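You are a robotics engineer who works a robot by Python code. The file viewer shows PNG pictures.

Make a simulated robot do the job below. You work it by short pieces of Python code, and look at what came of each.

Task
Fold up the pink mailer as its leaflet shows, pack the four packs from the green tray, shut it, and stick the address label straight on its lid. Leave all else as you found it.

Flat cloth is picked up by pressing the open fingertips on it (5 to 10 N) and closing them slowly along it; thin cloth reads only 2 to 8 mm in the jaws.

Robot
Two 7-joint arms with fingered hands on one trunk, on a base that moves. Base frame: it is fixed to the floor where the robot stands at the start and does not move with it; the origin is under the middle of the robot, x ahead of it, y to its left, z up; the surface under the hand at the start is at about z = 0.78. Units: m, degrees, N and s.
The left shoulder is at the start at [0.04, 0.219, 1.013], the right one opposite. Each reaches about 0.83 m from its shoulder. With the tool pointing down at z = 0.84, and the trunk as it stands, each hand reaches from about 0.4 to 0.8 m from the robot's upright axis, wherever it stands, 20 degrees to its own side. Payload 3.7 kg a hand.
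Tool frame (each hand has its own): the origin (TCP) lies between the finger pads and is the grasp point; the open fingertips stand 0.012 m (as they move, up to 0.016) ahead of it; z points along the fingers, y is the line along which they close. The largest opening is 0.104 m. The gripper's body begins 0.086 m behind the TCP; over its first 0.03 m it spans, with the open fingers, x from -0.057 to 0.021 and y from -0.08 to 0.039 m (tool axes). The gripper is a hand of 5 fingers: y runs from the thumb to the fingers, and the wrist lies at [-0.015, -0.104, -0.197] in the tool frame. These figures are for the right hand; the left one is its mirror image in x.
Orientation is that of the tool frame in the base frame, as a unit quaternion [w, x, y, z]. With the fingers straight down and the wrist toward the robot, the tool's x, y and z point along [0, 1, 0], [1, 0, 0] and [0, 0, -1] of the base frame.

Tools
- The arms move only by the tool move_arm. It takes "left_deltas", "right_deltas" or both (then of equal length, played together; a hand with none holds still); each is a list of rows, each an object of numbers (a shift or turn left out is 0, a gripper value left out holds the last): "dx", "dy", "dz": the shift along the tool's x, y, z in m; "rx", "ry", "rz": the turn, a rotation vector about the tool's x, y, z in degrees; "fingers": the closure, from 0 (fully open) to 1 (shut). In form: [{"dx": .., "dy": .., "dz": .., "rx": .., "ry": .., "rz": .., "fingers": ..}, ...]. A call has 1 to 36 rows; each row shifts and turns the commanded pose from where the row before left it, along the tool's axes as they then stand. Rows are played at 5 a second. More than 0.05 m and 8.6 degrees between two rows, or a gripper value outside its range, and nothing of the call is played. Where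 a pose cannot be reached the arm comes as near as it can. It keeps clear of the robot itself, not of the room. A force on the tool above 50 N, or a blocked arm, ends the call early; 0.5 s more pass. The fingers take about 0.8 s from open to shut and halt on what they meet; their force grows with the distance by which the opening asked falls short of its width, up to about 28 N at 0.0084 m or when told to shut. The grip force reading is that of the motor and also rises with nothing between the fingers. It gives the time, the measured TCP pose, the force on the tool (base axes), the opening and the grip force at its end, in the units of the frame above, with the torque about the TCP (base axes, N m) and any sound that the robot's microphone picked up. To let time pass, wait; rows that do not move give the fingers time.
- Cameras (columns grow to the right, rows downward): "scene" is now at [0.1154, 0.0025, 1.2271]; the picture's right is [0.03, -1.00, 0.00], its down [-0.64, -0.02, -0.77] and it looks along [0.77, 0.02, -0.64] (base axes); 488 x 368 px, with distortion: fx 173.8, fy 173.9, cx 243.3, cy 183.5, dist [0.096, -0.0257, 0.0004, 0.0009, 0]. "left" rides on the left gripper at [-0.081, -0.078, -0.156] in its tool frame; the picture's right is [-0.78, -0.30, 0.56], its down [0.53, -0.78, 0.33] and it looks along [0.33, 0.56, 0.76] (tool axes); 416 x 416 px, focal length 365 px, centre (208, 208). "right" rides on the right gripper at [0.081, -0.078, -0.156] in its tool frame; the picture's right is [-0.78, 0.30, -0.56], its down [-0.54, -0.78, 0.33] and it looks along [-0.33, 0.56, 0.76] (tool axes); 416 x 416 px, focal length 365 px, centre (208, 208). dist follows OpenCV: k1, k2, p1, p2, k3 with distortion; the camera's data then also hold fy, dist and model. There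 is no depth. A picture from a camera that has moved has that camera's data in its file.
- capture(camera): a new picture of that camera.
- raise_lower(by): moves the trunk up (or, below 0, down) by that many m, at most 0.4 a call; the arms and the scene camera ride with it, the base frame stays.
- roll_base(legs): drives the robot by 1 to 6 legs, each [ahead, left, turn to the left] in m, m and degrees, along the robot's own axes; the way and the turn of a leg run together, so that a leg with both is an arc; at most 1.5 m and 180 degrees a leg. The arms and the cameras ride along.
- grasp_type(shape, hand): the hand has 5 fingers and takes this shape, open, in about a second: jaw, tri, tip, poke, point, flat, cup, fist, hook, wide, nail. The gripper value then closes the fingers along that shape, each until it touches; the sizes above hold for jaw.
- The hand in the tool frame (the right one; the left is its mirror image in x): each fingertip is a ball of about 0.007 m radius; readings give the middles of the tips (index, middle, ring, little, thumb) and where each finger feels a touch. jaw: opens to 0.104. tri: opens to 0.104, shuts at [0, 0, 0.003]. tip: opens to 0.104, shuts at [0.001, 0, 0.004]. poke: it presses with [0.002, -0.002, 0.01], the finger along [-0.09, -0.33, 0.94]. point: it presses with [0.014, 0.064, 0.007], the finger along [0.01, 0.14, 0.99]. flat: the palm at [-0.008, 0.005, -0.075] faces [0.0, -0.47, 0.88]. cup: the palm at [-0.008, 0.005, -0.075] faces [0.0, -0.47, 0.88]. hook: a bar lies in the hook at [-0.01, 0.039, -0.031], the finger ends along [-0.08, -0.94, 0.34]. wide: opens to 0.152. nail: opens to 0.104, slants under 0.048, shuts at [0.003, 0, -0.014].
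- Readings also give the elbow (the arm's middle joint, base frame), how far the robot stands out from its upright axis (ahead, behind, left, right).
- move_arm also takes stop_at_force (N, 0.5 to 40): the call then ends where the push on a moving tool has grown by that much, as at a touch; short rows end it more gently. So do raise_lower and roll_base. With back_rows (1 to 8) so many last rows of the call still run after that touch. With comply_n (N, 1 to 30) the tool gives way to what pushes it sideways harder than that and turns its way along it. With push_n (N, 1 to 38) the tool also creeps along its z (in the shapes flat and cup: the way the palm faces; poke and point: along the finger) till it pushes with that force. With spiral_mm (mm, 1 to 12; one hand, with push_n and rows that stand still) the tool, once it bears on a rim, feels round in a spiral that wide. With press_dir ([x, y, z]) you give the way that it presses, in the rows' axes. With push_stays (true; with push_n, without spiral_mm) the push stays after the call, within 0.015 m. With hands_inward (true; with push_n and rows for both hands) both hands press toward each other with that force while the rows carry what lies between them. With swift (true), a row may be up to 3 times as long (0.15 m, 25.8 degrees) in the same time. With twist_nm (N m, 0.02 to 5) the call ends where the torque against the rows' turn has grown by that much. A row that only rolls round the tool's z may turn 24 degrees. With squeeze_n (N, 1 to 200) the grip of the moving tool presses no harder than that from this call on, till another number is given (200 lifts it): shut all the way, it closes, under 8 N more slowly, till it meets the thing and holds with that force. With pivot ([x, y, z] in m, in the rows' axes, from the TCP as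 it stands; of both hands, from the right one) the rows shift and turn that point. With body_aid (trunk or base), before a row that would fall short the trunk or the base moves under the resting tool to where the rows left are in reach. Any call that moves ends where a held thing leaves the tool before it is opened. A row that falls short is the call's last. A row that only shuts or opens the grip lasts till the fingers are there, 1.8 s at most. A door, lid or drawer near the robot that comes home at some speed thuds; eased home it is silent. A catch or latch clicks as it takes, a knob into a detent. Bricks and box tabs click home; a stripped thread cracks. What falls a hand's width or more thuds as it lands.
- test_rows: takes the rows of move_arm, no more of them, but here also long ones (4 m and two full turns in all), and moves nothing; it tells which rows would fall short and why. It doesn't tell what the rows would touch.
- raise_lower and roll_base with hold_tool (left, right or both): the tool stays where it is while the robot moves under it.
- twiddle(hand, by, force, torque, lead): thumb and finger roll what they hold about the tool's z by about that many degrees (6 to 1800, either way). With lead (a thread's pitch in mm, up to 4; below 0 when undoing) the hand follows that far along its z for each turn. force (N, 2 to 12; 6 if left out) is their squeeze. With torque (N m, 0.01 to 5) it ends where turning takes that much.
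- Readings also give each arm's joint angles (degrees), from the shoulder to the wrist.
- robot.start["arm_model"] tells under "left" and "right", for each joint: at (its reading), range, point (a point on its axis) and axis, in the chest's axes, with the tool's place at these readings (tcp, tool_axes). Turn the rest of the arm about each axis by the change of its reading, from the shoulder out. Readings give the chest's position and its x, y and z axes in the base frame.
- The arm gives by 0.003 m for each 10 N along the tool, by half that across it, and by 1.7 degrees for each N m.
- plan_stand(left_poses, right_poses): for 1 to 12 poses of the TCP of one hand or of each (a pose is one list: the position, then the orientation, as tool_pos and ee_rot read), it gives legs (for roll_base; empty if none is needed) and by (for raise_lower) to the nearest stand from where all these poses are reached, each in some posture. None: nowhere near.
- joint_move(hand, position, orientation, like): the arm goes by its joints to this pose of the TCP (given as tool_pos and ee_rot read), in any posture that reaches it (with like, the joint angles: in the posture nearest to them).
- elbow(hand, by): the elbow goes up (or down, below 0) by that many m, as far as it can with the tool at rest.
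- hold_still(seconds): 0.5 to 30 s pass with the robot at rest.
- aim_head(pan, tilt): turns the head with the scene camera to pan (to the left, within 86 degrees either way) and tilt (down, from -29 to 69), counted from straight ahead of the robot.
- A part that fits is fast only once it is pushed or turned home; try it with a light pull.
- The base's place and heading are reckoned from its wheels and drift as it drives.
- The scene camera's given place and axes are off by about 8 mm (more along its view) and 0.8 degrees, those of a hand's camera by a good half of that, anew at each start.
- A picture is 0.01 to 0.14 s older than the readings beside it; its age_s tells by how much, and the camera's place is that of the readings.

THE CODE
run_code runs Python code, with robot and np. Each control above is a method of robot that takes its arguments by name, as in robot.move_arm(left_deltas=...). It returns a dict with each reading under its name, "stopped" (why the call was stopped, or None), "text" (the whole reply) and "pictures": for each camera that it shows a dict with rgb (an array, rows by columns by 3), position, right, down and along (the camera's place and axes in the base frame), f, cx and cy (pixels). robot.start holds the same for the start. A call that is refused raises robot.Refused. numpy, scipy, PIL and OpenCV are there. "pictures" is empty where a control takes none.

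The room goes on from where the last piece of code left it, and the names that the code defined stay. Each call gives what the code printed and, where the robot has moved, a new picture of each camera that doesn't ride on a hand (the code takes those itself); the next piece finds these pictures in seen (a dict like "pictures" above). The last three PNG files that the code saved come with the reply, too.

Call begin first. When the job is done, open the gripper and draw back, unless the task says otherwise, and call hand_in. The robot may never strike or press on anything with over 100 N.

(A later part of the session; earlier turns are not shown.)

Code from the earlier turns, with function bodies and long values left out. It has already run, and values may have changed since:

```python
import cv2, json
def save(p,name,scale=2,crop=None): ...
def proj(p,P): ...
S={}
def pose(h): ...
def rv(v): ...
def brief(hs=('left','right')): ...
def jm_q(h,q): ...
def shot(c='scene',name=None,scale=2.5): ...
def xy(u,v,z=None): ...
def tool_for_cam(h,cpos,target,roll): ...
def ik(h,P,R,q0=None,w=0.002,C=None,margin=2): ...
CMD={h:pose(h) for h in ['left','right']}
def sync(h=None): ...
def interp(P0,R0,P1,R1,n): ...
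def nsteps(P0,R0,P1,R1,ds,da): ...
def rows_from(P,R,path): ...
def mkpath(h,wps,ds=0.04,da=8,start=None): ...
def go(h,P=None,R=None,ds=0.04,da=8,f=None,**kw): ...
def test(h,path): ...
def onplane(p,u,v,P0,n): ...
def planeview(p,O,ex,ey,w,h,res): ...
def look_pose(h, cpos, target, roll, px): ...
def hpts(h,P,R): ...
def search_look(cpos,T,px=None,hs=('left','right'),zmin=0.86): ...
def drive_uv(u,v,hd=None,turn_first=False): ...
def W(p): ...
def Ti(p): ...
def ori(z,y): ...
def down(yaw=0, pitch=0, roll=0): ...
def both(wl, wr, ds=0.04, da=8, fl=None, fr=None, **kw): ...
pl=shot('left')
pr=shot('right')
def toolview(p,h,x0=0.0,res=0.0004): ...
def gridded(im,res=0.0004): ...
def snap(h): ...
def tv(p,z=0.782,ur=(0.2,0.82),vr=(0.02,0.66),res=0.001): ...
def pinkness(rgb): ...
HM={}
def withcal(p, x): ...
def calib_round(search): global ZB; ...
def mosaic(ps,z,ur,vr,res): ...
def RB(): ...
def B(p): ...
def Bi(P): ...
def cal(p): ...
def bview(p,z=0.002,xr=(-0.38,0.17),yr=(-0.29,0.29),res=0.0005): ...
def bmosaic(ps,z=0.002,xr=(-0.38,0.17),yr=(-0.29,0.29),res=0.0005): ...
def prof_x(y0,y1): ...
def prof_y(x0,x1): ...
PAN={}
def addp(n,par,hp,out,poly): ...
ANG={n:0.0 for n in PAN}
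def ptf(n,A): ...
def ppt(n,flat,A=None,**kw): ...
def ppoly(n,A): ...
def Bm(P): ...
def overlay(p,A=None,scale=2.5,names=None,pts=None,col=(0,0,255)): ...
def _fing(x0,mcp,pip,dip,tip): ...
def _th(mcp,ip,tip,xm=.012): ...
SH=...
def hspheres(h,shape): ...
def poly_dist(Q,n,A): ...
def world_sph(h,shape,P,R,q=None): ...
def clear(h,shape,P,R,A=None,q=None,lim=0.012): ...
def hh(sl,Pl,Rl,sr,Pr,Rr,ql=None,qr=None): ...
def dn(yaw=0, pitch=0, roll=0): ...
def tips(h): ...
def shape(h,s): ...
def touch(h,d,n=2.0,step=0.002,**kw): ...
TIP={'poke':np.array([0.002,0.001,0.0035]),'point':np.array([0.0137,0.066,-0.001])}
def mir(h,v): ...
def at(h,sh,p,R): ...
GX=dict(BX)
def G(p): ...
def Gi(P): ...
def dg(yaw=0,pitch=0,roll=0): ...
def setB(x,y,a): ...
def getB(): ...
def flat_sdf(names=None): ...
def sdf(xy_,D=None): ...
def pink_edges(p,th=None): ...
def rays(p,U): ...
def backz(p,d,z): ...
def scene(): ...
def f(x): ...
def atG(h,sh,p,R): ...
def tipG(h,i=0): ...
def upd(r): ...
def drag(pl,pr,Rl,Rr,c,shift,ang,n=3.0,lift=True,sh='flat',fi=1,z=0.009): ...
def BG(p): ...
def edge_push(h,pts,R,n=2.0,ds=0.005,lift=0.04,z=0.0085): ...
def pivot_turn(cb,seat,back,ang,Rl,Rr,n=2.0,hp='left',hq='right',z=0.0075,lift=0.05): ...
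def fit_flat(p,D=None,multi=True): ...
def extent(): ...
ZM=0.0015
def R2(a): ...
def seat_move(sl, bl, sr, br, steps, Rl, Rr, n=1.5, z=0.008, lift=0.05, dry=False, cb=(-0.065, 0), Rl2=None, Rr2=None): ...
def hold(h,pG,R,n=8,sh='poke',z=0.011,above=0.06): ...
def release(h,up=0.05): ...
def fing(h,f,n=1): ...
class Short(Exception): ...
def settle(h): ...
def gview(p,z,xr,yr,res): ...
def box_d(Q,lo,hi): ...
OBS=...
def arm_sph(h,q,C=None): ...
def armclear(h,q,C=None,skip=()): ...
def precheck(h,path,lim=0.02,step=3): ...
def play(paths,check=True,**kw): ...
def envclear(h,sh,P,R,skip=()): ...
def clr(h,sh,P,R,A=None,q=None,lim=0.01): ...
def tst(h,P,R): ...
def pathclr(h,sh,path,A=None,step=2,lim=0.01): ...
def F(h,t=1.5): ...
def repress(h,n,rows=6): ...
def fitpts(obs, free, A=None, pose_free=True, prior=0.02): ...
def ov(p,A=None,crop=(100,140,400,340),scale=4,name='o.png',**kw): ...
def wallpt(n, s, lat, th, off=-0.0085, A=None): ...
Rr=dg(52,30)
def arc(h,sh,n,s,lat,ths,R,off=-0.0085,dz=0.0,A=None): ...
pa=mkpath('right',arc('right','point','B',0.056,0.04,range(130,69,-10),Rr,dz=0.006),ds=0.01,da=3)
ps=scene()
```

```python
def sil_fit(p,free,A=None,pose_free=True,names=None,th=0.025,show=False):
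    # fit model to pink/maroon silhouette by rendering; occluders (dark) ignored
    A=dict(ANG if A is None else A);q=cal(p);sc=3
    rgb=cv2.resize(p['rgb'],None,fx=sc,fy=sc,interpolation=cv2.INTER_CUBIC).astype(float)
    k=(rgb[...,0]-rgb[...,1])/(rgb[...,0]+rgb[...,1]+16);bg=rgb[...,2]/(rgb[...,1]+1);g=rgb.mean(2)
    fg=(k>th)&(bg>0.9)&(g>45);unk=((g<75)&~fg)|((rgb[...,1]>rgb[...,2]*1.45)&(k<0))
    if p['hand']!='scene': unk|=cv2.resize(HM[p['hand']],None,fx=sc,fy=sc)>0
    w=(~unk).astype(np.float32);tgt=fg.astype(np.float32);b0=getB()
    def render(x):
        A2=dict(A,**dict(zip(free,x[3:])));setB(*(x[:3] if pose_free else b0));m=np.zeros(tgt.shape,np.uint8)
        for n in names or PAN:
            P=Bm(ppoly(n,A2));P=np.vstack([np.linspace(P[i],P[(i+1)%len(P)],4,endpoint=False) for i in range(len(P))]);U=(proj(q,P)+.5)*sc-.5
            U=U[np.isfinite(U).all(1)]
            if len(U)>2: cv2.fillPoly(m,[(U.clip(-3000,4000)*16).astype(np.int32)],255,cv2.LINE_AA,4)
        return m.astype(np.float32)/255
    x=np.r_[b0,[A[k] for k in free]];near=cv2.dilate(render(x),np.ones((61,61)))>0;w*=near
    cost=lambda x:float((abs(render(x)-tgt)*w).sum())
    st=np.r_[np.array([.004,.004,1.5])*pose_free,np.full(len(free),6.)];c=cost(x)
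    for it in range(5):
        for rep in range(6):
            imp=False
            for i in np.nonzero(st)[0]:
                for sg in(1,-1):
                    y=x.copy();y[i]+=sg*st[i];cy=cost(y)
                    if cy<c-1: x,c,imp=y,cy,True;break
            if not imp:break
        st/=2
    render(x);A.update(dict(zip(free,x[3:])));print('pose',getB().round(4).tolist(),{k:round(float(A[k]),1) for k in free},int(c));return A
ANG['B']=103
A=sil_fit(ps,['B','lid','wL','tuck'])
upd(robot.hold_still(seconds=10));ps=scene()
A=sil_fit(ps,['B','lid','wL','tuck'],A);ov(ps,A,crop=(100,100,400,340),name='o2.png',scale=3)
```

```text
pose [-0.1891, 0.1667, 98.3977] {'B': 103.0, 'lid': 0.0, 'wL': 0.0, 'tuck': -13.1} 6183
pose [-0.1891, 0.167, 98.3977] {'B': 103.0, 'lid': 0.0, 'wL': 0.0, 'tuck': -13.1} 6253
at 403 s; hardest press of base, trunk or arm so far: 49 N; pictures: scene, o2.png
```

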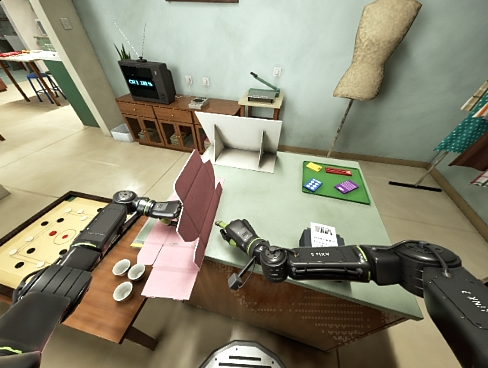

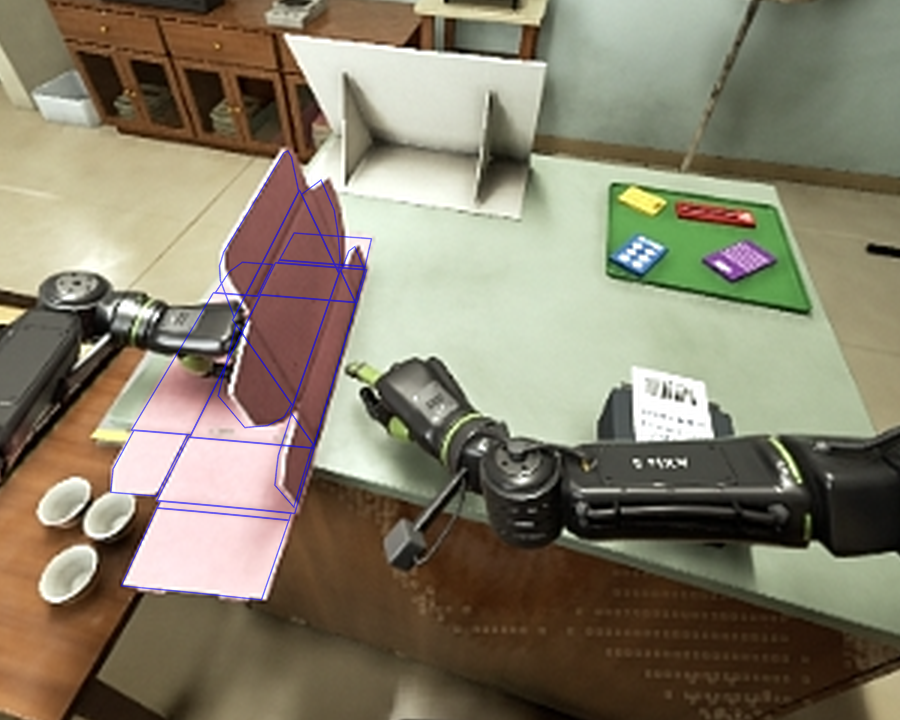

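```python
import itertools
def poly_dist(Q,n,A):
    R,t=ptf(n,A);L=(Q-t)@R;po=PAN[n]['poly'][:,:2];a=po;b=np.roll(po,-1,0);e=b-a
    d=L[:,None,:2]-a[None];tt=np.clip((d*e).sum(2)/(e*e).sum(1),0,1);de=np.linalg.norm(d-tt[...,None]*e,axis=2).min(1)
    cr=e[None,:,0]*d[...,1]-e[None,:,1]*d[...,0];ins=(cr>=0).all(1)|(cr<=0).all(1)
    return np.hypot(np.where(ins,0,de),L[:,2]-ZM)-0.0015
_HS={}
def hs(h,sh):
    if (h,sh) not in _HS: s,l=hspheres(h,sh);_HS[(h,sh)]=(s,np.array(l))
    return _HS[(h,sh)]
def score_pose(h,sh,P,R,A,touch=(),other=None,tiplab=('c3s2',)):
    s,lab=hs(h,sh);Q=s[:,:3]@R.T+P;r=s[:,3];Qb=Bi(Q);Qg=Gi(Q);tm=np.isin(lab,tiplab);best=(9,'','')
    for n in PAN:
        d=poly_dist(Qb,n,A)-r
        if n in touch:
            d=np.where(tm,9,d+0.004*np.isin(lab,[t[:2]+'s1' for t in tiplab]))
        i=d.argmin()
        if d[i]<best[0]:best=(d[i],n,lab[i])
    for k,v in OBS.items():
        d=box_d(Qg,*v)-r
        if k=='table': d=np.where(tm|np.isin(lab,[t[:2]+'s1' for t in tiplab]),9,d)
        else: d=d-0.008
        i=d.argmin()
        if d[i]<best[0]:best=(d[i],k,lab[i])
    if other is not None:
        d=np.linalg.norm(Q[::2,None]-other[0][None,::2],axis=2)-r[::2,None]-other[1][None,::2]-0.01;i,j=np.unravel_index(d.argmin(),d.shape)
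        if d[i,j]<best[0]:best=(d[i,j],'other',lab[::2][i])
    return best
def other_now(h,sh):
    Q,r,_=world_sph(h,sh,*pose(h),S[h+'_joint angles']);return Q,r
def arm_panels(h,q,A):
    Q,r=arm_sph(h,q);Qb=Bi(Q);return min((float((poly_dist(Qb,n,A)-r).min()),n) for n in PAN)
def plan_or(h,sh,keys,yaws,pitches,rolls=(0,),other=None,top=6,tip=None,tiplab=('c3s2',),cap=0.02):
    # keys: list of (tip in box frame, angles, touched panels)
    res=[]
    for yw,pt,rl in itertools.product(yaws,pitches,rolls):
        R=dg(yw,pt,rl);w=(9,)
        for k,(p,A,tc) in enumerate(keys):
            c=score_pose(h,sh,*at(h,sh if tip is None else tip,p,R),A,tc,other,tiplab)
            if c[0]<w[0]:w=(*c,k)
            if w[0]<-0.012:break
        res.append((w,yw,pt,rl))
    res.sort(key=lambda x:-x[0][0]);out=[]
    for w,yw,pt,rl in res[:40]:
        R=dg(yw,pt,rl);q=S[h+'_joint angles'];ok=True;ac=(9,);ap=(9,)
        for p,A,tc in (keys[0],keys[len(keys)//2],keys[-1]):
            q,e1_,e2_=ik(h,*at(h,sh if tip is None else tip,p,R),q0=q,w=0.02,margin=1)
            if e1_>0.002 or e2_>1: ok=False;break
            ac=min(ac,armclear(h,q));ap=min(ap,arm_panels(h,q,A))
        if ok:
            out.append((yw,pt,rl));print((yw,pt,rl),'clear %.0f'%(w[0]*1000),*w[1:],'arm',ac,'%.3f'%ap[0],ap[1],q.round().tolist())
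            if len(out)>=top:break
    return out
setB(-0.189,0.165,98.2);ANG['B']=100
def earkeys(n,s,z,ths,wall,wa):
    ks=[]
    for th in ths:
        A=dict(ANG,**{n:th,wall:wa(th)});sg=1 if wall=='F' else -1
        ks.append((wallpt(n,s,sg*(0.074+z),th,A=A),A,(n,)))
    return ks
ks=earkeys('eBL',0.052,0.045,[0,30,60,90,120],'B',lambda t:100 if t<10 else 94);print([k[0].round(3) for k in ks])
oth=other_now('left','poke')
for sh in ['point','poke']:
    print(sh);plan_or('right',sh,ks,range(10,71,10),range(20,81,10),(-30,0,30),oth,top=4)
```

```text
[array([-0.075,  0.164,  0.047]), array([-0.052,  0.161,  0.045]), array([-0.03 ,  0.145,  0.044]), array([-0.019,  0.121,  0.043]), array([-0.022,  0.093,  0.043])]
point
(30, 40, 0) clear 7 eBL c3s1 4 arm (0.053, 'disp') 0.074 iL [37.0, -2.0, -100.0, 90.0, -40.0, -80.0, 92.0]
(20, 40, 0) clear 6 eBL c3s1 0 arm (0.075, 'table') 0.065 iL [34.0, -10.0, -99.0, 82.0, -42.0, -89.0, 93.0]
(20, 50, 0) clear 6 sL c0s1 3 arm (0.063, 'table') 0.042 iL [33.0, -11.0, -103.0, 74.0, -52.0, -89.0, 102.0]
(30, 50, 0) clear 6 sL c0s1 3 arm (0.053, 'table') 0.053 iL [36.0, -3.0, -104.0, 82.0, -53.0, -80.0, 102.0]
poke
(20, 60, -30) clear -2 eBL c3s1 0 arm (0.061, 'disp') 0.026 iL [42.0, -16.0, -108.0, 69.0, -50.0, -89.0, 75.0]
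(20, 50, -30) clear -2 eBL c3s1 0 arm (0.063, 'disp') 0.053 iL [44.0, -19.0, -105.0, 70.0, -39.0, -92.0, 71.0]
(10, 60, -30) clear -3 eBL c3s1 0 arm (0.081, 'disp') 0.030 iL [28.0, -22.0, -91.0, 59.0, -68.0, -85.0, 69.0]
(30, 50, -30) clear -3 wL palm 4 arm (0.047, 'disp') 0.052 iL [46.0, -12.0, -105.0, 79.0, -40.0, -84.0, 70.0]
at 403 s; hardest press of base, trunk or arm so far: 49 N; pictures: none, as the robot has not moved
```

```python
print(S['right_fingertips'][0],Bi(CMD['right'][0])-Bi(pose('right')[0]))
def meas_tip(h,i=0,n=4):
    a=[]
    for _ in range(n): upd(robot.hold_still(seconds=0.5));a.append(S[h+'_fingertips'][i])
    return mir(h,np.mean(a,0))
TIP['point']=meas_tip('right');print(TIP['point'])
Rr=dg(32,40)
ks=earkeys('eBL',0.052,0.045,list(range(0,119,8))+[118],'B',lambda t:100 if t<10 else 94)
pre=[at('right','point',[-0.12,0.12,0.06],dg(42,34)),at('right','point',[-0.10,0.164,0.05],Rr)]
pa=mkpath('right',pre,ds=0.015,da=4);print(pathclr('right','point',pa));play({'right':pa},quiet=True)
play({'right':mkpath('right',[at('right','point',k[0],Rr) for k in ks],ds=0.008)},quiet=True);print(Bi(tips('right')[0]).round(4),F('right'),S.get('right_touch'))
p1=snap('right');ov(p1,ks[-1][1],crop=None,scale=2,name='o1.png')
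back=earkeys('eBL',0.052,0.045,[105,90,75,60],'B',lambda t:94)
play({'right':mkpath('right',[at('right','point',k[0],Rr) for k in back],ds=0.008)},quiet=True)
p2=snap('right');ov(p2,dict(ANG,B=94,eBL=85),crop=None,scale=2,name='o2.png')
```

```text
[0.0139, 0.062, 0.0008] [ 0.00156391 -0.00044243  0.00064959]
[0.0139 0.062  0.0008]
{}
[-0.0157  0.1071  0.0508] [-11.01  -3.96   7.  ] [[0.0179, 0.0663, 0.0054], None, None, None, None]
at 417 s; hardest press of base, trunk or arm so far: 49 N; pictures: scene, o1.png, o2.png
```

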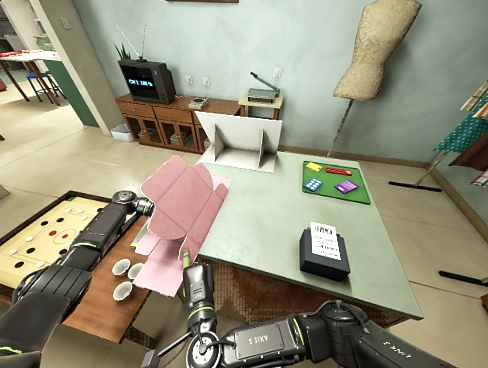

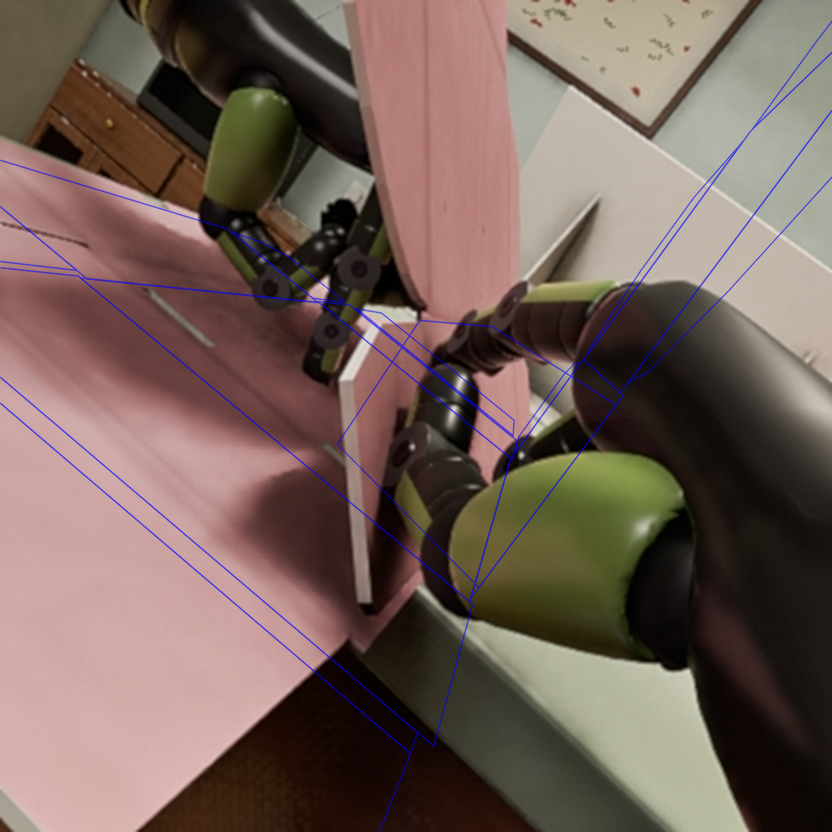

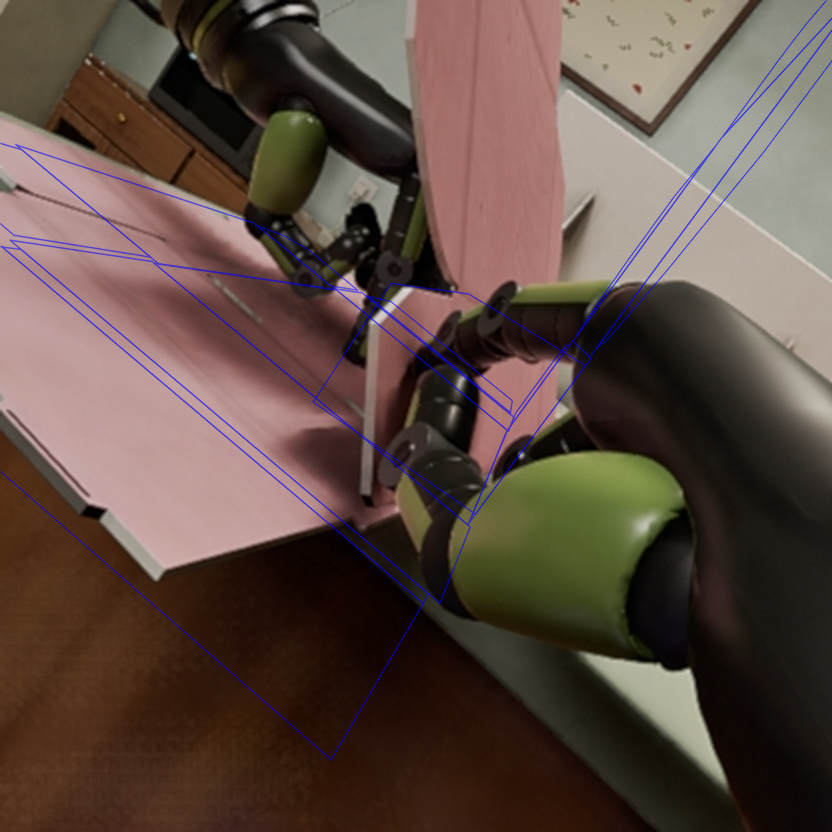

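```python
sync('right')
P,R=CMD['right'];Rg=rv([0,0,GX['a']])
play({'right':mkpath('right',[(P+Rg@[-0.02,-0.05,0.005],R),(P+Rg@[-0.02,-0.09,0.01],dg(35,33))],ds=0.01,da=3)})
print(F('right'),tipG('left'),S['left_ft_force'])
ps=scene();save(ps,'s.png',4,crop=(100,110,330,330));p2=snap('right');save(p2,'r.png',2)
```

```text
t 419.5 stopped None base [0.0062, 0.1872, -6.7] chest z 1.1525 out [0.547, 0.351, 0.482, 0.348]
  right [0.3162, 0.2414, 0.7938] [0.168, 0.572, 0.77, 0.228] F [0.4, -0.4, 0.2] gap 0.0 q [30.9, 15.3, -101.5, 119.4, -41.6, -85.5, 80.8]
  >> left_still pressing with: 14 | left_touch: [[-0.0049, 0.0004, 0.0101], -, -, -, -] | right joints allow a turn about the tool's z of: [70.0, -130.0] | hardest press of base, trunk or arm so far: 49 N | stops so far: 1
[ 0.7  -0.19 -0.7 ] [-0.2297  0.1679  0.0098] [-2.0, -2.6, 13.7]
at 422 s; hardest press of base, trunk or arm so far: 49 N; pictures: scene, s.png, r.png
```

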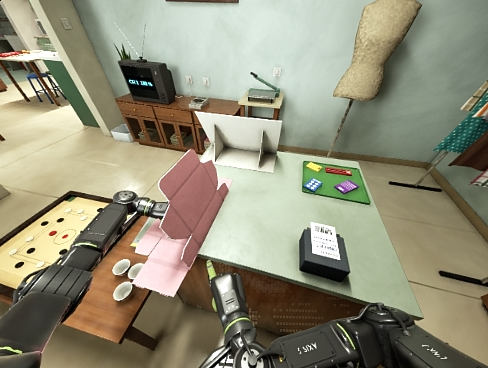

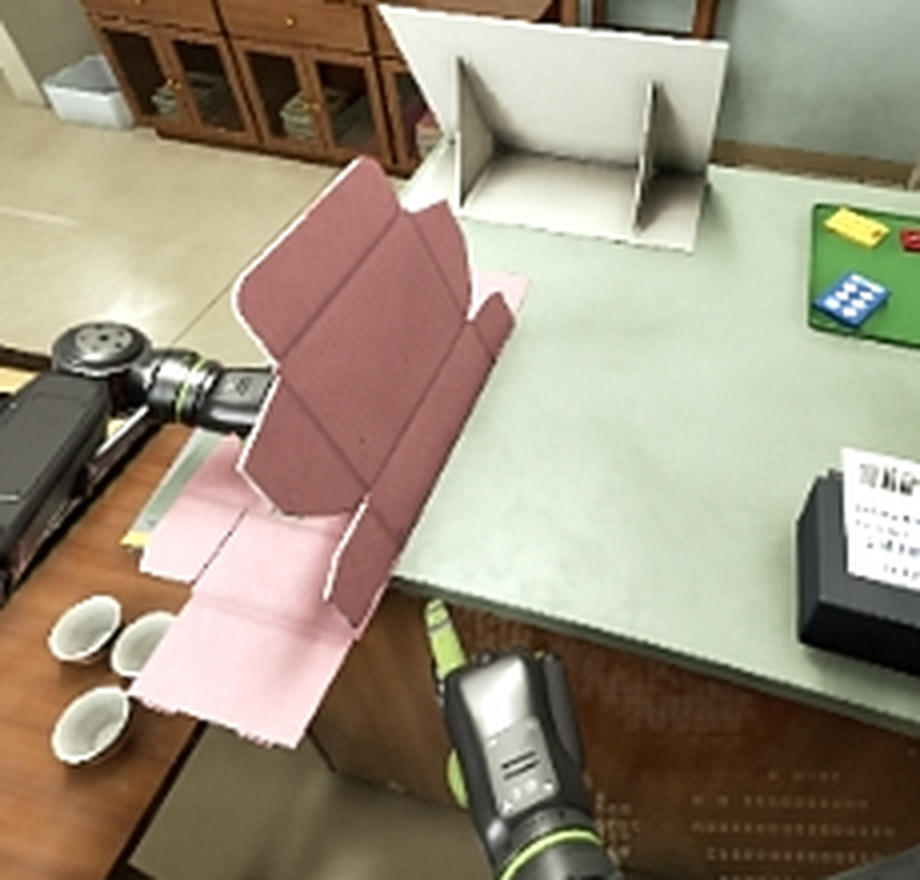

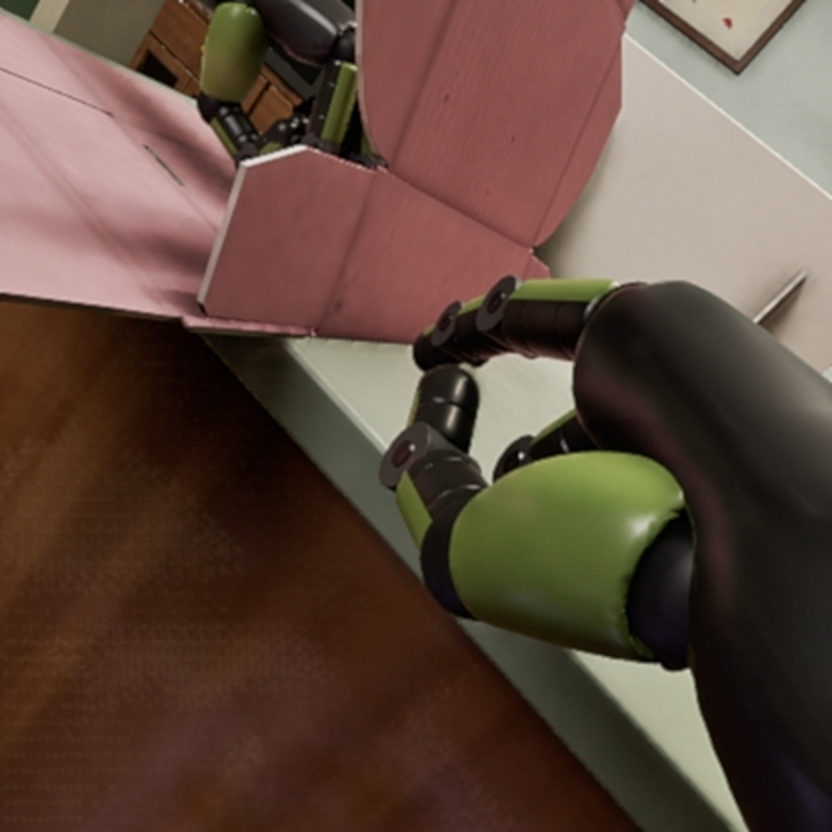

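```python
def px(u,v,crop=(0,0),sc=1): return ((u+.5)/sc-.5+crop[0],(v+.5)/sc-.5+crop[1])
q=cal(ps);r_=cal(p2);c=(100,110)
obs=[(q,'iL',(.068,.263),px(132,697,c,4)),(q,'iL',(-.068,.263),px(294,746,c,4)),(q,'iR',(-.068,-.263),px(531,276,c,4)),(q,'eFL',(.078,.182),px(192,581,c,4)),(q,'eFL',(.128,.182),px(139,570,c,4)),
(q,'lid',(-.2895,.1045),px(278,362,c,4)),(q,'lid',(-.2895,-.1045),px(402,210,c,4)),(q,'lid',(-.1455,.1045),px(368,487,c,4)),(q,'lid',(-.1455,-.1045),px(470,320,c,4)),
(r_,'eBL',(-.078,.182),px(201,303,sc=2)),(r_,'eBL',(-.128,.182),px(243,164,sc=2)),(r_,'B',(-.1455,.112),px(372,170,sc=2)),(r_,'B',(-.1455,-.112),px(541,256,sc=2)),(r_,'sL',(-.075,.1865),px(185,322,sc=2)),(r_,'B',(-.074,.112),px(312,334,sc=2))]
setB(-0.2,0.16,85)
ANG=fitpts(obs,['B','lid','eBL','sL'],dict(ANG,B=112));ov(ps,crop=(100,110,330,330));ov(p2,crop=None,scale=2,name='o2.png')
```

```text
pose [-0.1751, 0.1657, 88.7363] {'B': np.float64(106.7), 'lid': np.float64(1.7), 'eBL': np.float64(2.2), 'sL': np.float64(0.1)} res [3.9 2.1 2.4 2.1 3.2 4.7 2.5 2.6 2.2 5.9 0.7 2.3 5.9 1.2 2. ]
at 422 s; hardest press of base, trunk or arm so far: 49 N; pictures: o.png, o2.png
```

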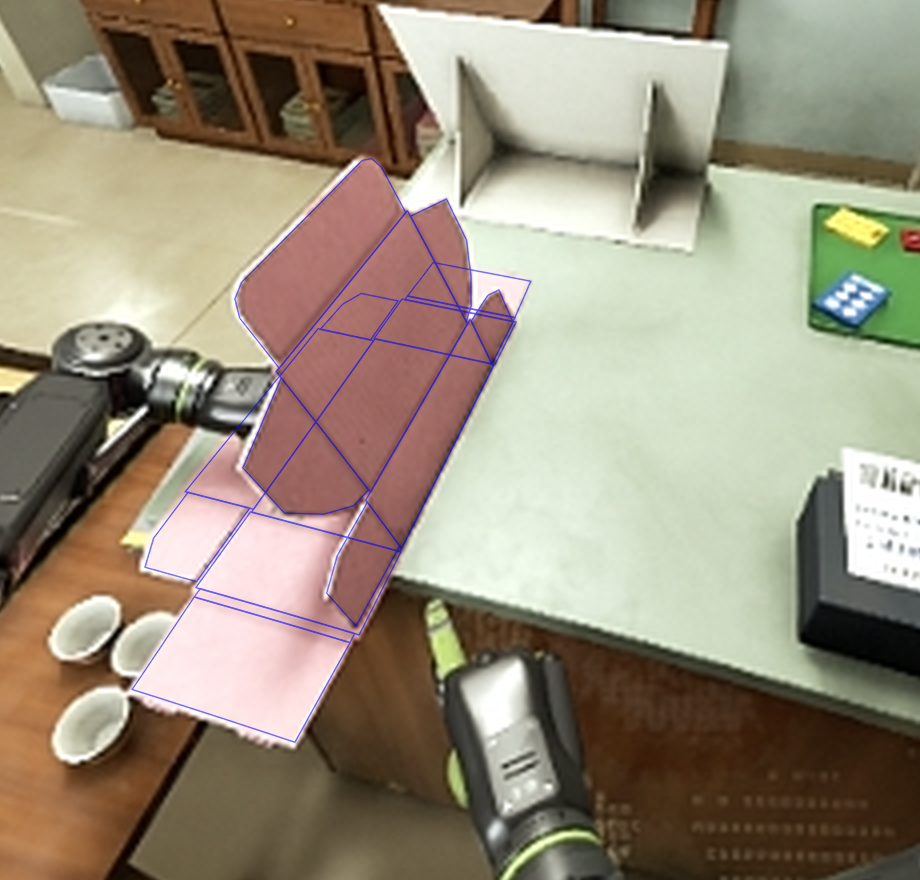

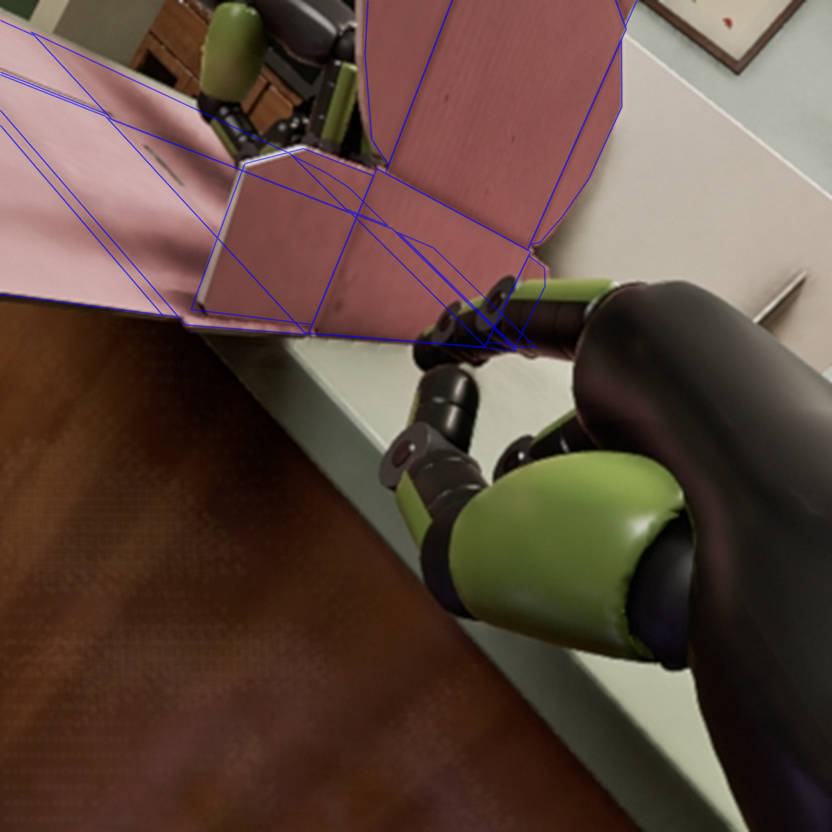

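```python
ANG.update(sL=0,eBL=2,B=106.7,lid=1.7);ANG={k:float(v) for k,v in ANG.items()}
SH['hook']=[_fing(.012,(.036,-.082),(.066,-.045),(.056,-.02),(.008,.035,-.0146)),_fing(-.008,(.036,-.084),(.07,-.04),(.062,-.014),(-.009,.0405,-.007)),_fing(-.028,(.033,-.088),(.062,-.046),(.054,-.022),(-.028,.032,-.016)),_fing(-.047,(.028,-.094),(.05,-.056),(.044,-.035),(-.048,.022,-.029)),[(.008,-.027,-.098,.016),(.035,-.003,-.073,.012),(.045,.028,-.055,.009),(.0495,.049,-.042,.0075)]]
TIP['hook']=np.array([-0.01,0.033,-0.014])
def backbend(Bv):
    m=min(106.7-Bv,35);return dict(ANG,B=Bv,lid=1.7-0.72*m,tuck=-0.15*m)
Rr=dg(68,45)
def lidpt(A,off=0.012): return ppt('tuck',[-0.332,0.05,ZM+off],A)
Bs=[106.7,104,100,95,90,85,80,75,70,66,62]
for Bv in Bs[::2]:
    A=backbend(Bv);P,R=at('right','hook',lidpt(A),Rr);q,e1_,_=ik('right',P,R,w=0.02);print(Bv,lidpt(A).round(3),clr('right','hook',P,R,A,q),round(e1_,3),armclear('right',q))
p0=lidpt(ANG,0.03)
pa0=mkpath('right',[atG('right','point',[-0.25,-0.03,0.12],dg(45,35))],ds=0.03,da=6);print(pathclr('right','point',pa0))
pa1=mkpath('right',[at('right','hook',[-0.17,0.05,0.31],Rr),at('right','hook',p0+[0,0,0.06],Rr)],start=pa0[-1],ds=0.03,da=6);print(pathclr('right','hook',pa1),test('right',pa0+pa1)[:200])
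```

```text
106.7 [0.017 0.05  0.243] {'tuck': (-6, 'c2s1')} 0.0 (0.145, 'disp')
100 [-0.028  0.05   0.256] {'tuck': (-5, 'c2s2')} 0.0 (0.155, 'disp')
90 [-0.098  0.05   0.259] {'tuck': (-5, 'c3s1')} 0.0 (0.167, 'disp')
80 [-0.165  0.05   0.242] {'tuck': (-6, 'c3s2')} 0.0 (0.143, 'disp')
70 [-0.222  0.05   0.21 ] {'tuck': (-3, 'c3s2')} 0.0 (0.109, 'disp')
62 [-0.249  0.05   0.188] {'tuck': (-4, 'c3s2')} 0.0 (0.087, 'disp')
{}
{} every row is in reach
right fingertips at the last pose, as now bent (base frame): [[0.538, 0.436, 1.088], [0.498, 0.352, 1.08], [0.505, 0.338, 1.081], [0.513, 0.328, 1.084], [0.507, 0.407, 1.084]]
at 422 s; hardest press of base, trunk or arm so far: 49 N; pictures: scene
```

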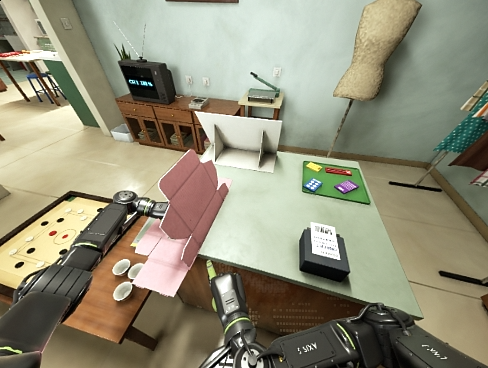

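```python
play({'right':pa0},quiet=True);shape('right','hook');play({'right':pa1},quiet=True)
go('right',*at('right','hook',p0+[0,0,0.004],Rr),ds=0.015,quiet=True)
pull=[at('right','hook',lidpt(backbend(Bv),0.014),Rr) for Bv in Bs]
play({'right':mkpath('right',pull,ds=0.015)},quiet=True);print(F('right'),S.get('right_touch'),S['left_ft_force'])
ps=scene();A1=sil_fit(ps,['B','lid'],backbend(62),pose_free=False);ov(ps,A1,crop=(100,90,380,330),scale=3,name='o1.png')
play({'right':mkpath('right',pull[::-1]+[at('right','hook',p0+[0,0,0.004],Rr)],ds=0.02)},quiet=True);print(F('right'),S.get('right_touch'))
ps=scene();A2=sil_fit(ps,['B','lid'],dict(ANG,B=97),pose_free=False);ov(ps,A2,crop=(100,90,380,330),scale=3,name='o2.png')
```

```text
[ 0.28  8.73 -6.  ] [None, None, [-0.0306, 0.0303, -0.0161], [-0.0478, 0.0402, -0.0348], None] [-2.1, -2.9, 13.6]
pose [-0.1751, 0.1657, 88.7363] {'B': 39.1, 'lid': 3.5} 9573
[0.35 0.54 1.7 ] [None, None, None, [-0.0425, 0.0187, -0.0241], None]
pose [-0.1751, 0.1657, 88.7363] {'B': 94.8, 'lid': -5.8} 15195
at 444 s; hardest press of base, trunk or arm so far: 49 N; pictures: scene, o1.png, o2.png
```

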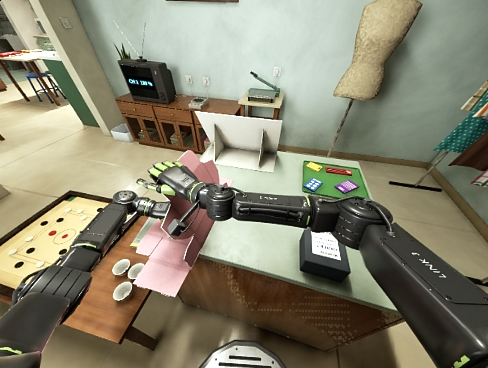

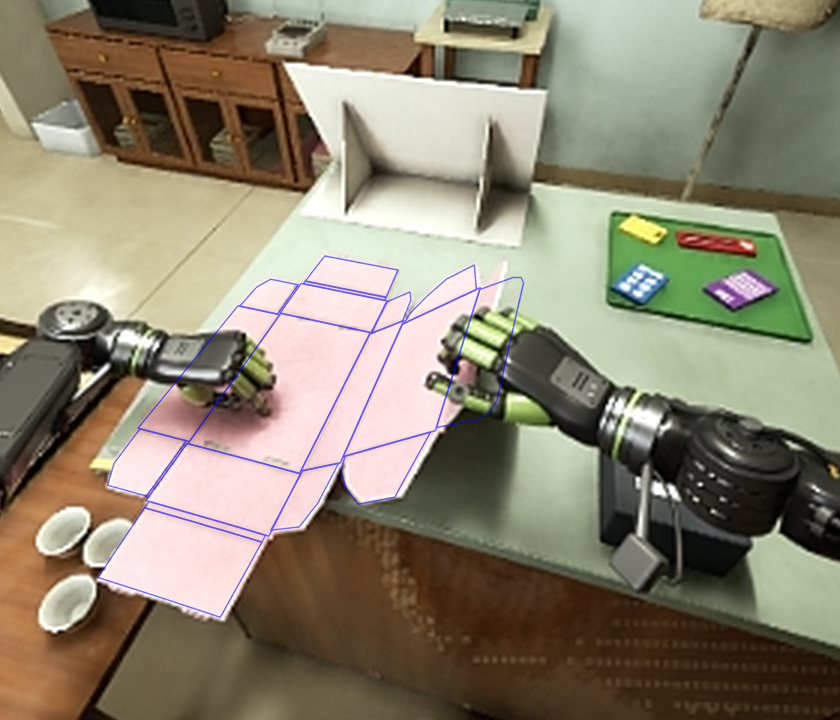

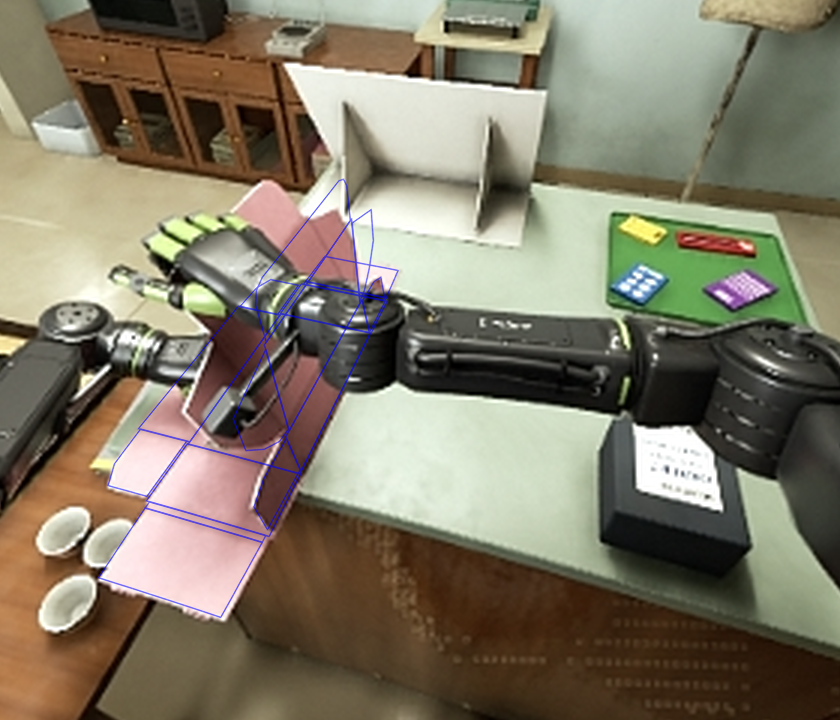

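```python
p=snap('right');save(p,'r0.png',1.6)
P,R=CMD['right']
for dz in [0.012,0.025,0.05]:
    go('right',P+[0,0,dz],None,ds=0.006,quiet=True);print(dz,F('right',1),S.get('right_touch'))
go('right',*at('right','hook',[-0.2,0.05,0.32],Rr),quiet=True)
ps=scene();A2=sil_fit(ps,['B','lid','tuck'],dict(ANG,B=100),pose_free=False);ov(ps,A2,crop=(100,90,380,330),scale=3,name='o2.png')
```

```text
0.012 [ 0.47 -0.79  0.7 ] [None, None, None, [-0.0444, 0.0264, -0.0261], None]
0.025 [ 0.76 -0.07  0.2 ] None
0.05 [ 0.41 -0.6  -0.4 ] None
pose [-0.1751, 0.1657, 88.7363] {'B': 81.2, 'lid': -11.4, 'tuck': -8.2} 6442
at 453 s; hardest press of base, trunk or arm so far: 49 N; pictures: scene, r0.png, o2.png
```

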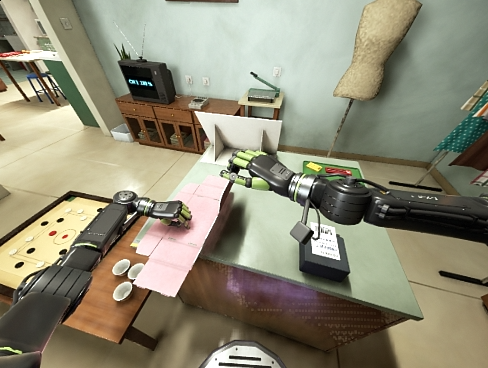

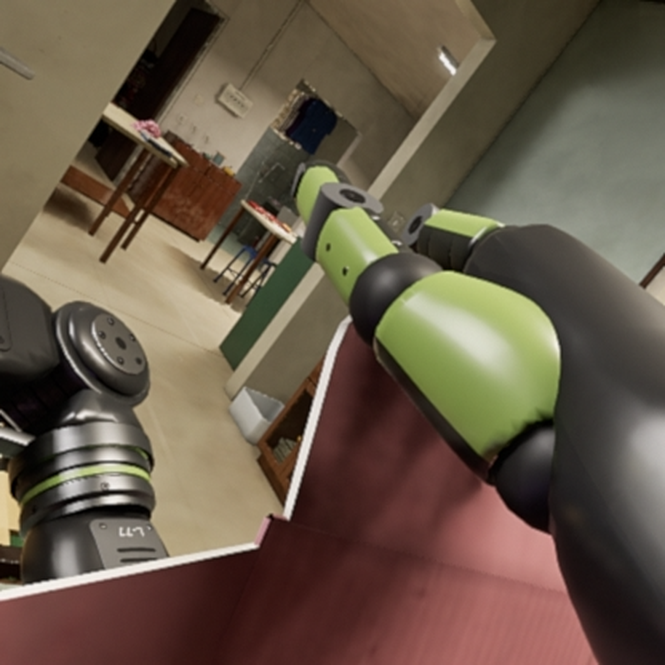

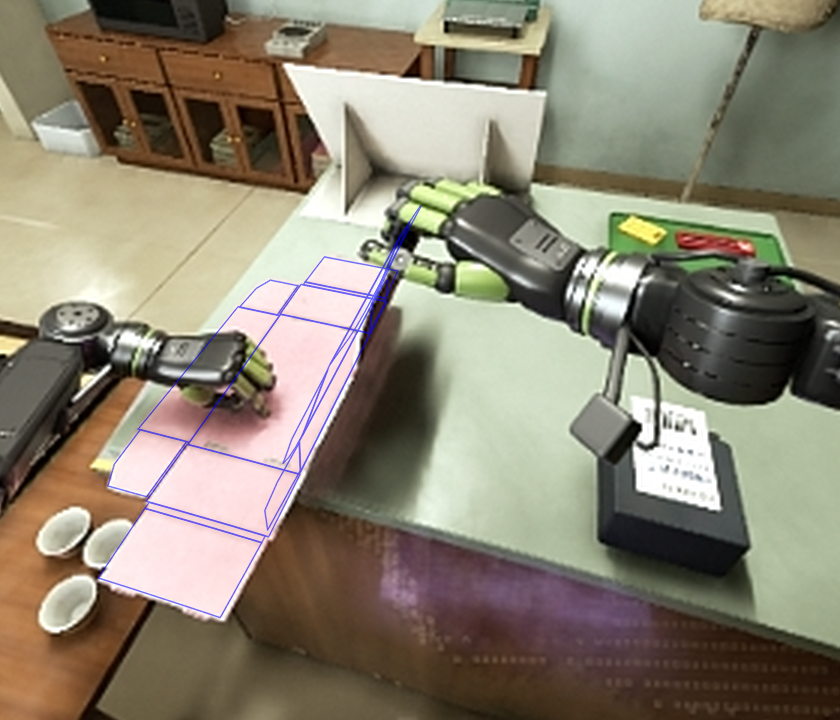

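```python
ANG.update(B=74,lid=0,tuck=0)
Rr=dg(50,30)
go('right',*at('right','hook',[-0.3,0.08,0.22],dg(55,35)),quiet=True);shape('right','point')
pa=mkpath('right',[at('right','point',[-0.22,0.06,0.10],Rr),at('right','point',[-0.135,0.055,0.05],Rr)],ds=0.025,da=5);print(pathclr('right','point',pa));play({'right':pa},quiet=True)
pl=snap('left');pr=snap('right');ov(pl,crop=None,scale=2,name='o1.png');ov(pr,crop=None,scale=2,name='o2.png')
```

```text
Traceback (most recent call last):
  File "code70", line 4, in <module>
    go('right',*at('right','hook',[-0.3,0.08,0.22],dg(55,35)),quiet=True);shape('right','point')
    ~~^^^^^^^^^^^^^^^^^^^^^^^^^^^^^^^^^^^^^^^^^^^^^^^^^^^^^^^^^^^^^^^^^^^
  File "code14", line 41, in go
    return play({h:mkpath(h,[(P,R)],ds,da)},fingers=None if f is None else {h:f},**kw)
  File "code49", line 26, in play
    if not t.startswith('every row'): raise Short(h+' '+t[:400])
                                      ^^^^^^^^^^^^^^^^^^^^^^^^^^
Short: right right hand would fall short: row 4 (row 4: joint 4 at its end (1 is at the shoulder); short by 0.025 m and 3.0 degrees; the last pose is in reach with the trunk moved by 0.05 m; with body_aid the robot looks for a place from which the rows are in reach)
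right fingertips at the last pose, as now bent (base frame): [[0.384, 0.106, 1.003], [0.401, 0.096, 1.0], [0.405, 0.077, 1.0], [0.403, 0.053, 1.00
at 453 s; hardest press of base, trunk or arm so far: 49 N; pictures: scene
```

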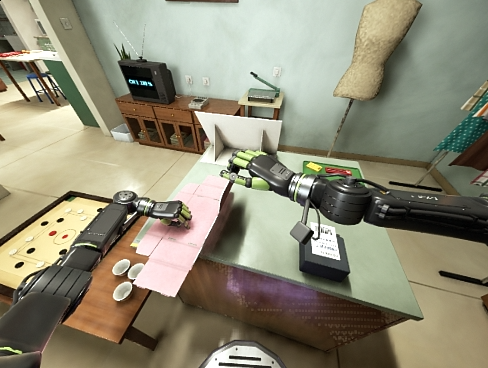

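```python
pa=mkpath('right',[at('right','hook',[-0.25,-0.02,0.28],dg(50,35)),at('right','hook',[-0.25,-0.02,0.16],dg(45,28))],ds=0.025,da=5);print(pathclr('right','hook',pa));play({'right':pa},quiet=True);shape('right','point')
pa=mkpath('right',[at('right','point',[-0.19,0.02,0.09],Rr),at('right','point',[-0.135,0.055,0.05],Rr)],ds=0.025,da=5);print(pathclr('right','point',pa));play({'right':pa},quiet=True)
pl=snap('left');pr=snap('right');ov(pl,crop=None,scale=2,name='o1.png');ov(pr,crop=None,scale=2,name='o2.png')
```

```text
{}
{}
at 460 s; hardest press of base, trunk or arm so far: 49 N; pictures: scene, o1.png, o2.png
```

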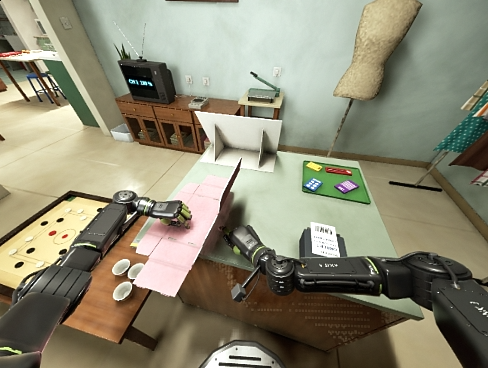

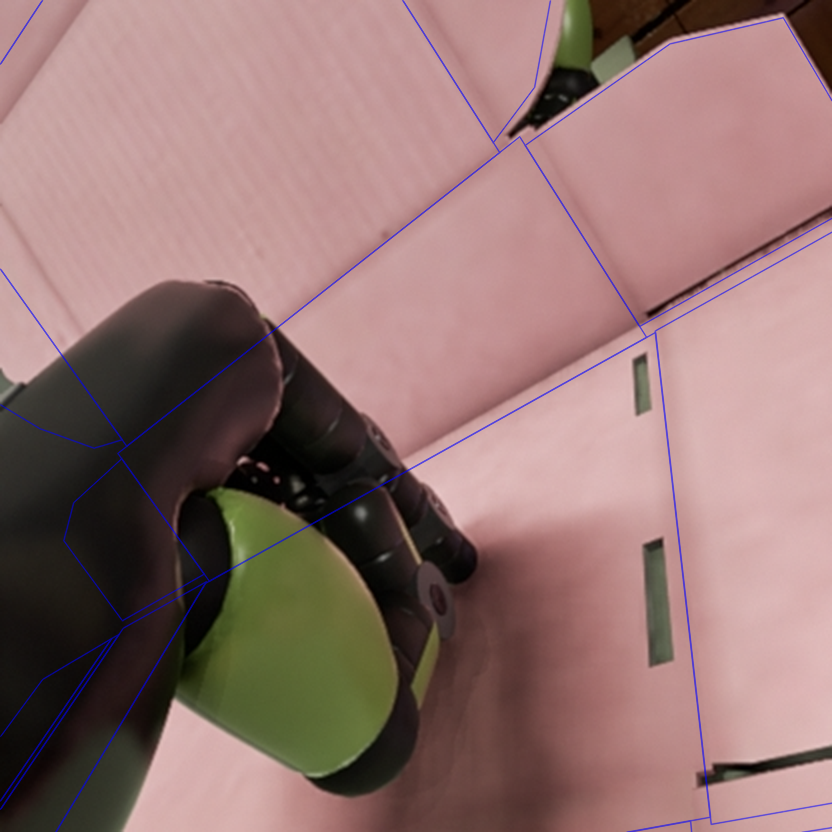

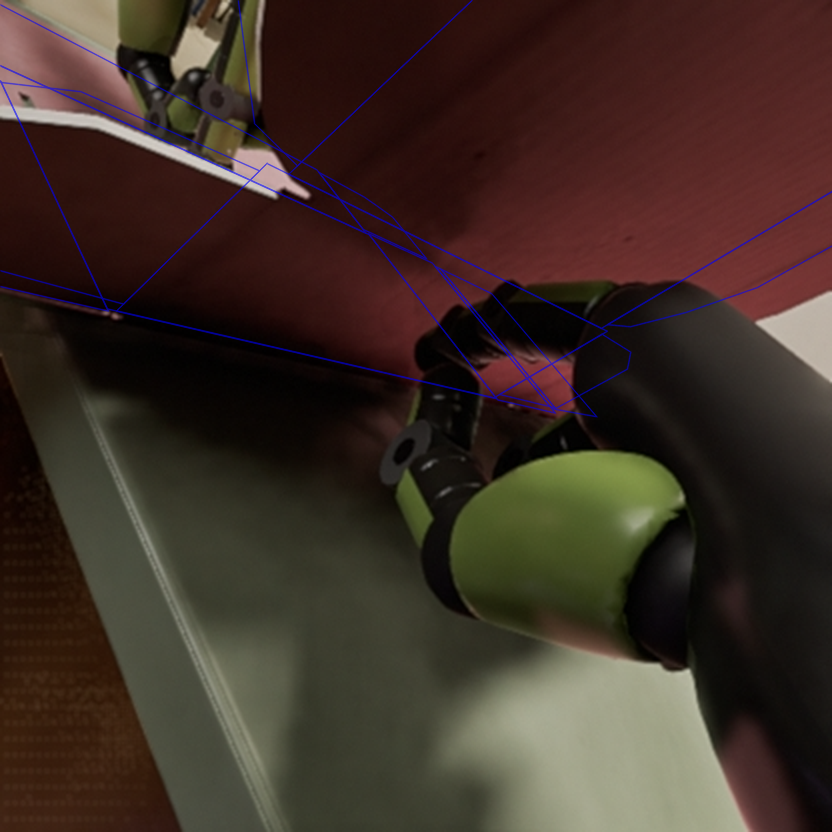

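```python
l_,r_=cal(pl),cal(pr)
obs=[(r_,'B',(-.1425,.112),px(277,194,sc=2)),(r_,'eBL',(-.140,.158),px(100,123,sc=2)),(r_,'B',(-.074,.112),px(117,316,sc=2)),
(l_,'floor',(-.039,.109),px(641,384,sc=2)),(l_,'floor',(.039,.109),px(658,603,sc=2)),(l_,'eBL',(-.128,.182),px(785,13,sc=2)),(l_,'eBL',(-.140,.158),px(668,38,sc=2)),(l_,'B',(-.1455,.112),px(527,128,sc=2))]
ANG=fitpts(obs,['B','eBL']);ps=scene();ANG=sil_fit(ps,['lid','tuck'],pose_free=False)
def wall_angle_from_tip(h,n,r=0.0085):
    t=np.mean([Bi(tips(h)[0]) for _ in range(3) if upd(robot.hold_still(seconds=0.5))],0);p=PAN[n];d=t-p['hp'];a=d@p['out'];z=d[2]
    return round(float(np.degrees(np.arctan2(z,a)+np.arcsin(r/np.hypot(a,z)))),1)
pa=mkpath('right',arc('right','point','B',0.054,0.055,list(range(65,119,5))+[120],Rr),ds=0.008,da=3)
play({'right':pa},quiet=True);print(wall_angle_from_tip('right','B'),F('right'),S.get('right_touch'))
ps=scene();A1=sil_fit(ps,['B','lid'],dict(ANG,B=120),pose_free=False)
play({'right':mkpath('right',arc('right','point','B',0.055,0.055,range(110,59,-10),Rr),ds=0.01,da=3)},quiet=True)
pr=snap('right');ps=scene();A2=sil_fit(ps,['B','lid'],dict(ANG,B=88),pose_free=False);ov(pr,A2,crop=None,scale=2,name='o2.png');ov(ps,A2,crop=(100,90,380,330),scale=3,name='o1.png')
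```

```text
pose [-0.1758, 0.1584, 88.6391] {'B': np.float64(71.5), 'eBL': np.float64(0.5)} res [3.  4.9 5.4 2.3 0.4 2.7 2.  0.7]
pose [-0.1758, 0.1584, 88.6391] {'lid': 0.0, 'tuck': 0.0} 6212
120.4 [ 1.1  -1.43  1.8 ] [[0.0182, 0.0686, 0.0053], None, None, None, None]
pose [-0.1758, 0.1584, 88.6391] {'B': 123.0, 'lid': 1.5} 4337
pose [-0.1758, 0.1584, 88.6391] {'B': 92.5, 'lid': -3.0} 6074
at 468 s; hardest press of base, trunk or arm so far: 49 N; pictures: scene, o2.png, o1.png
```

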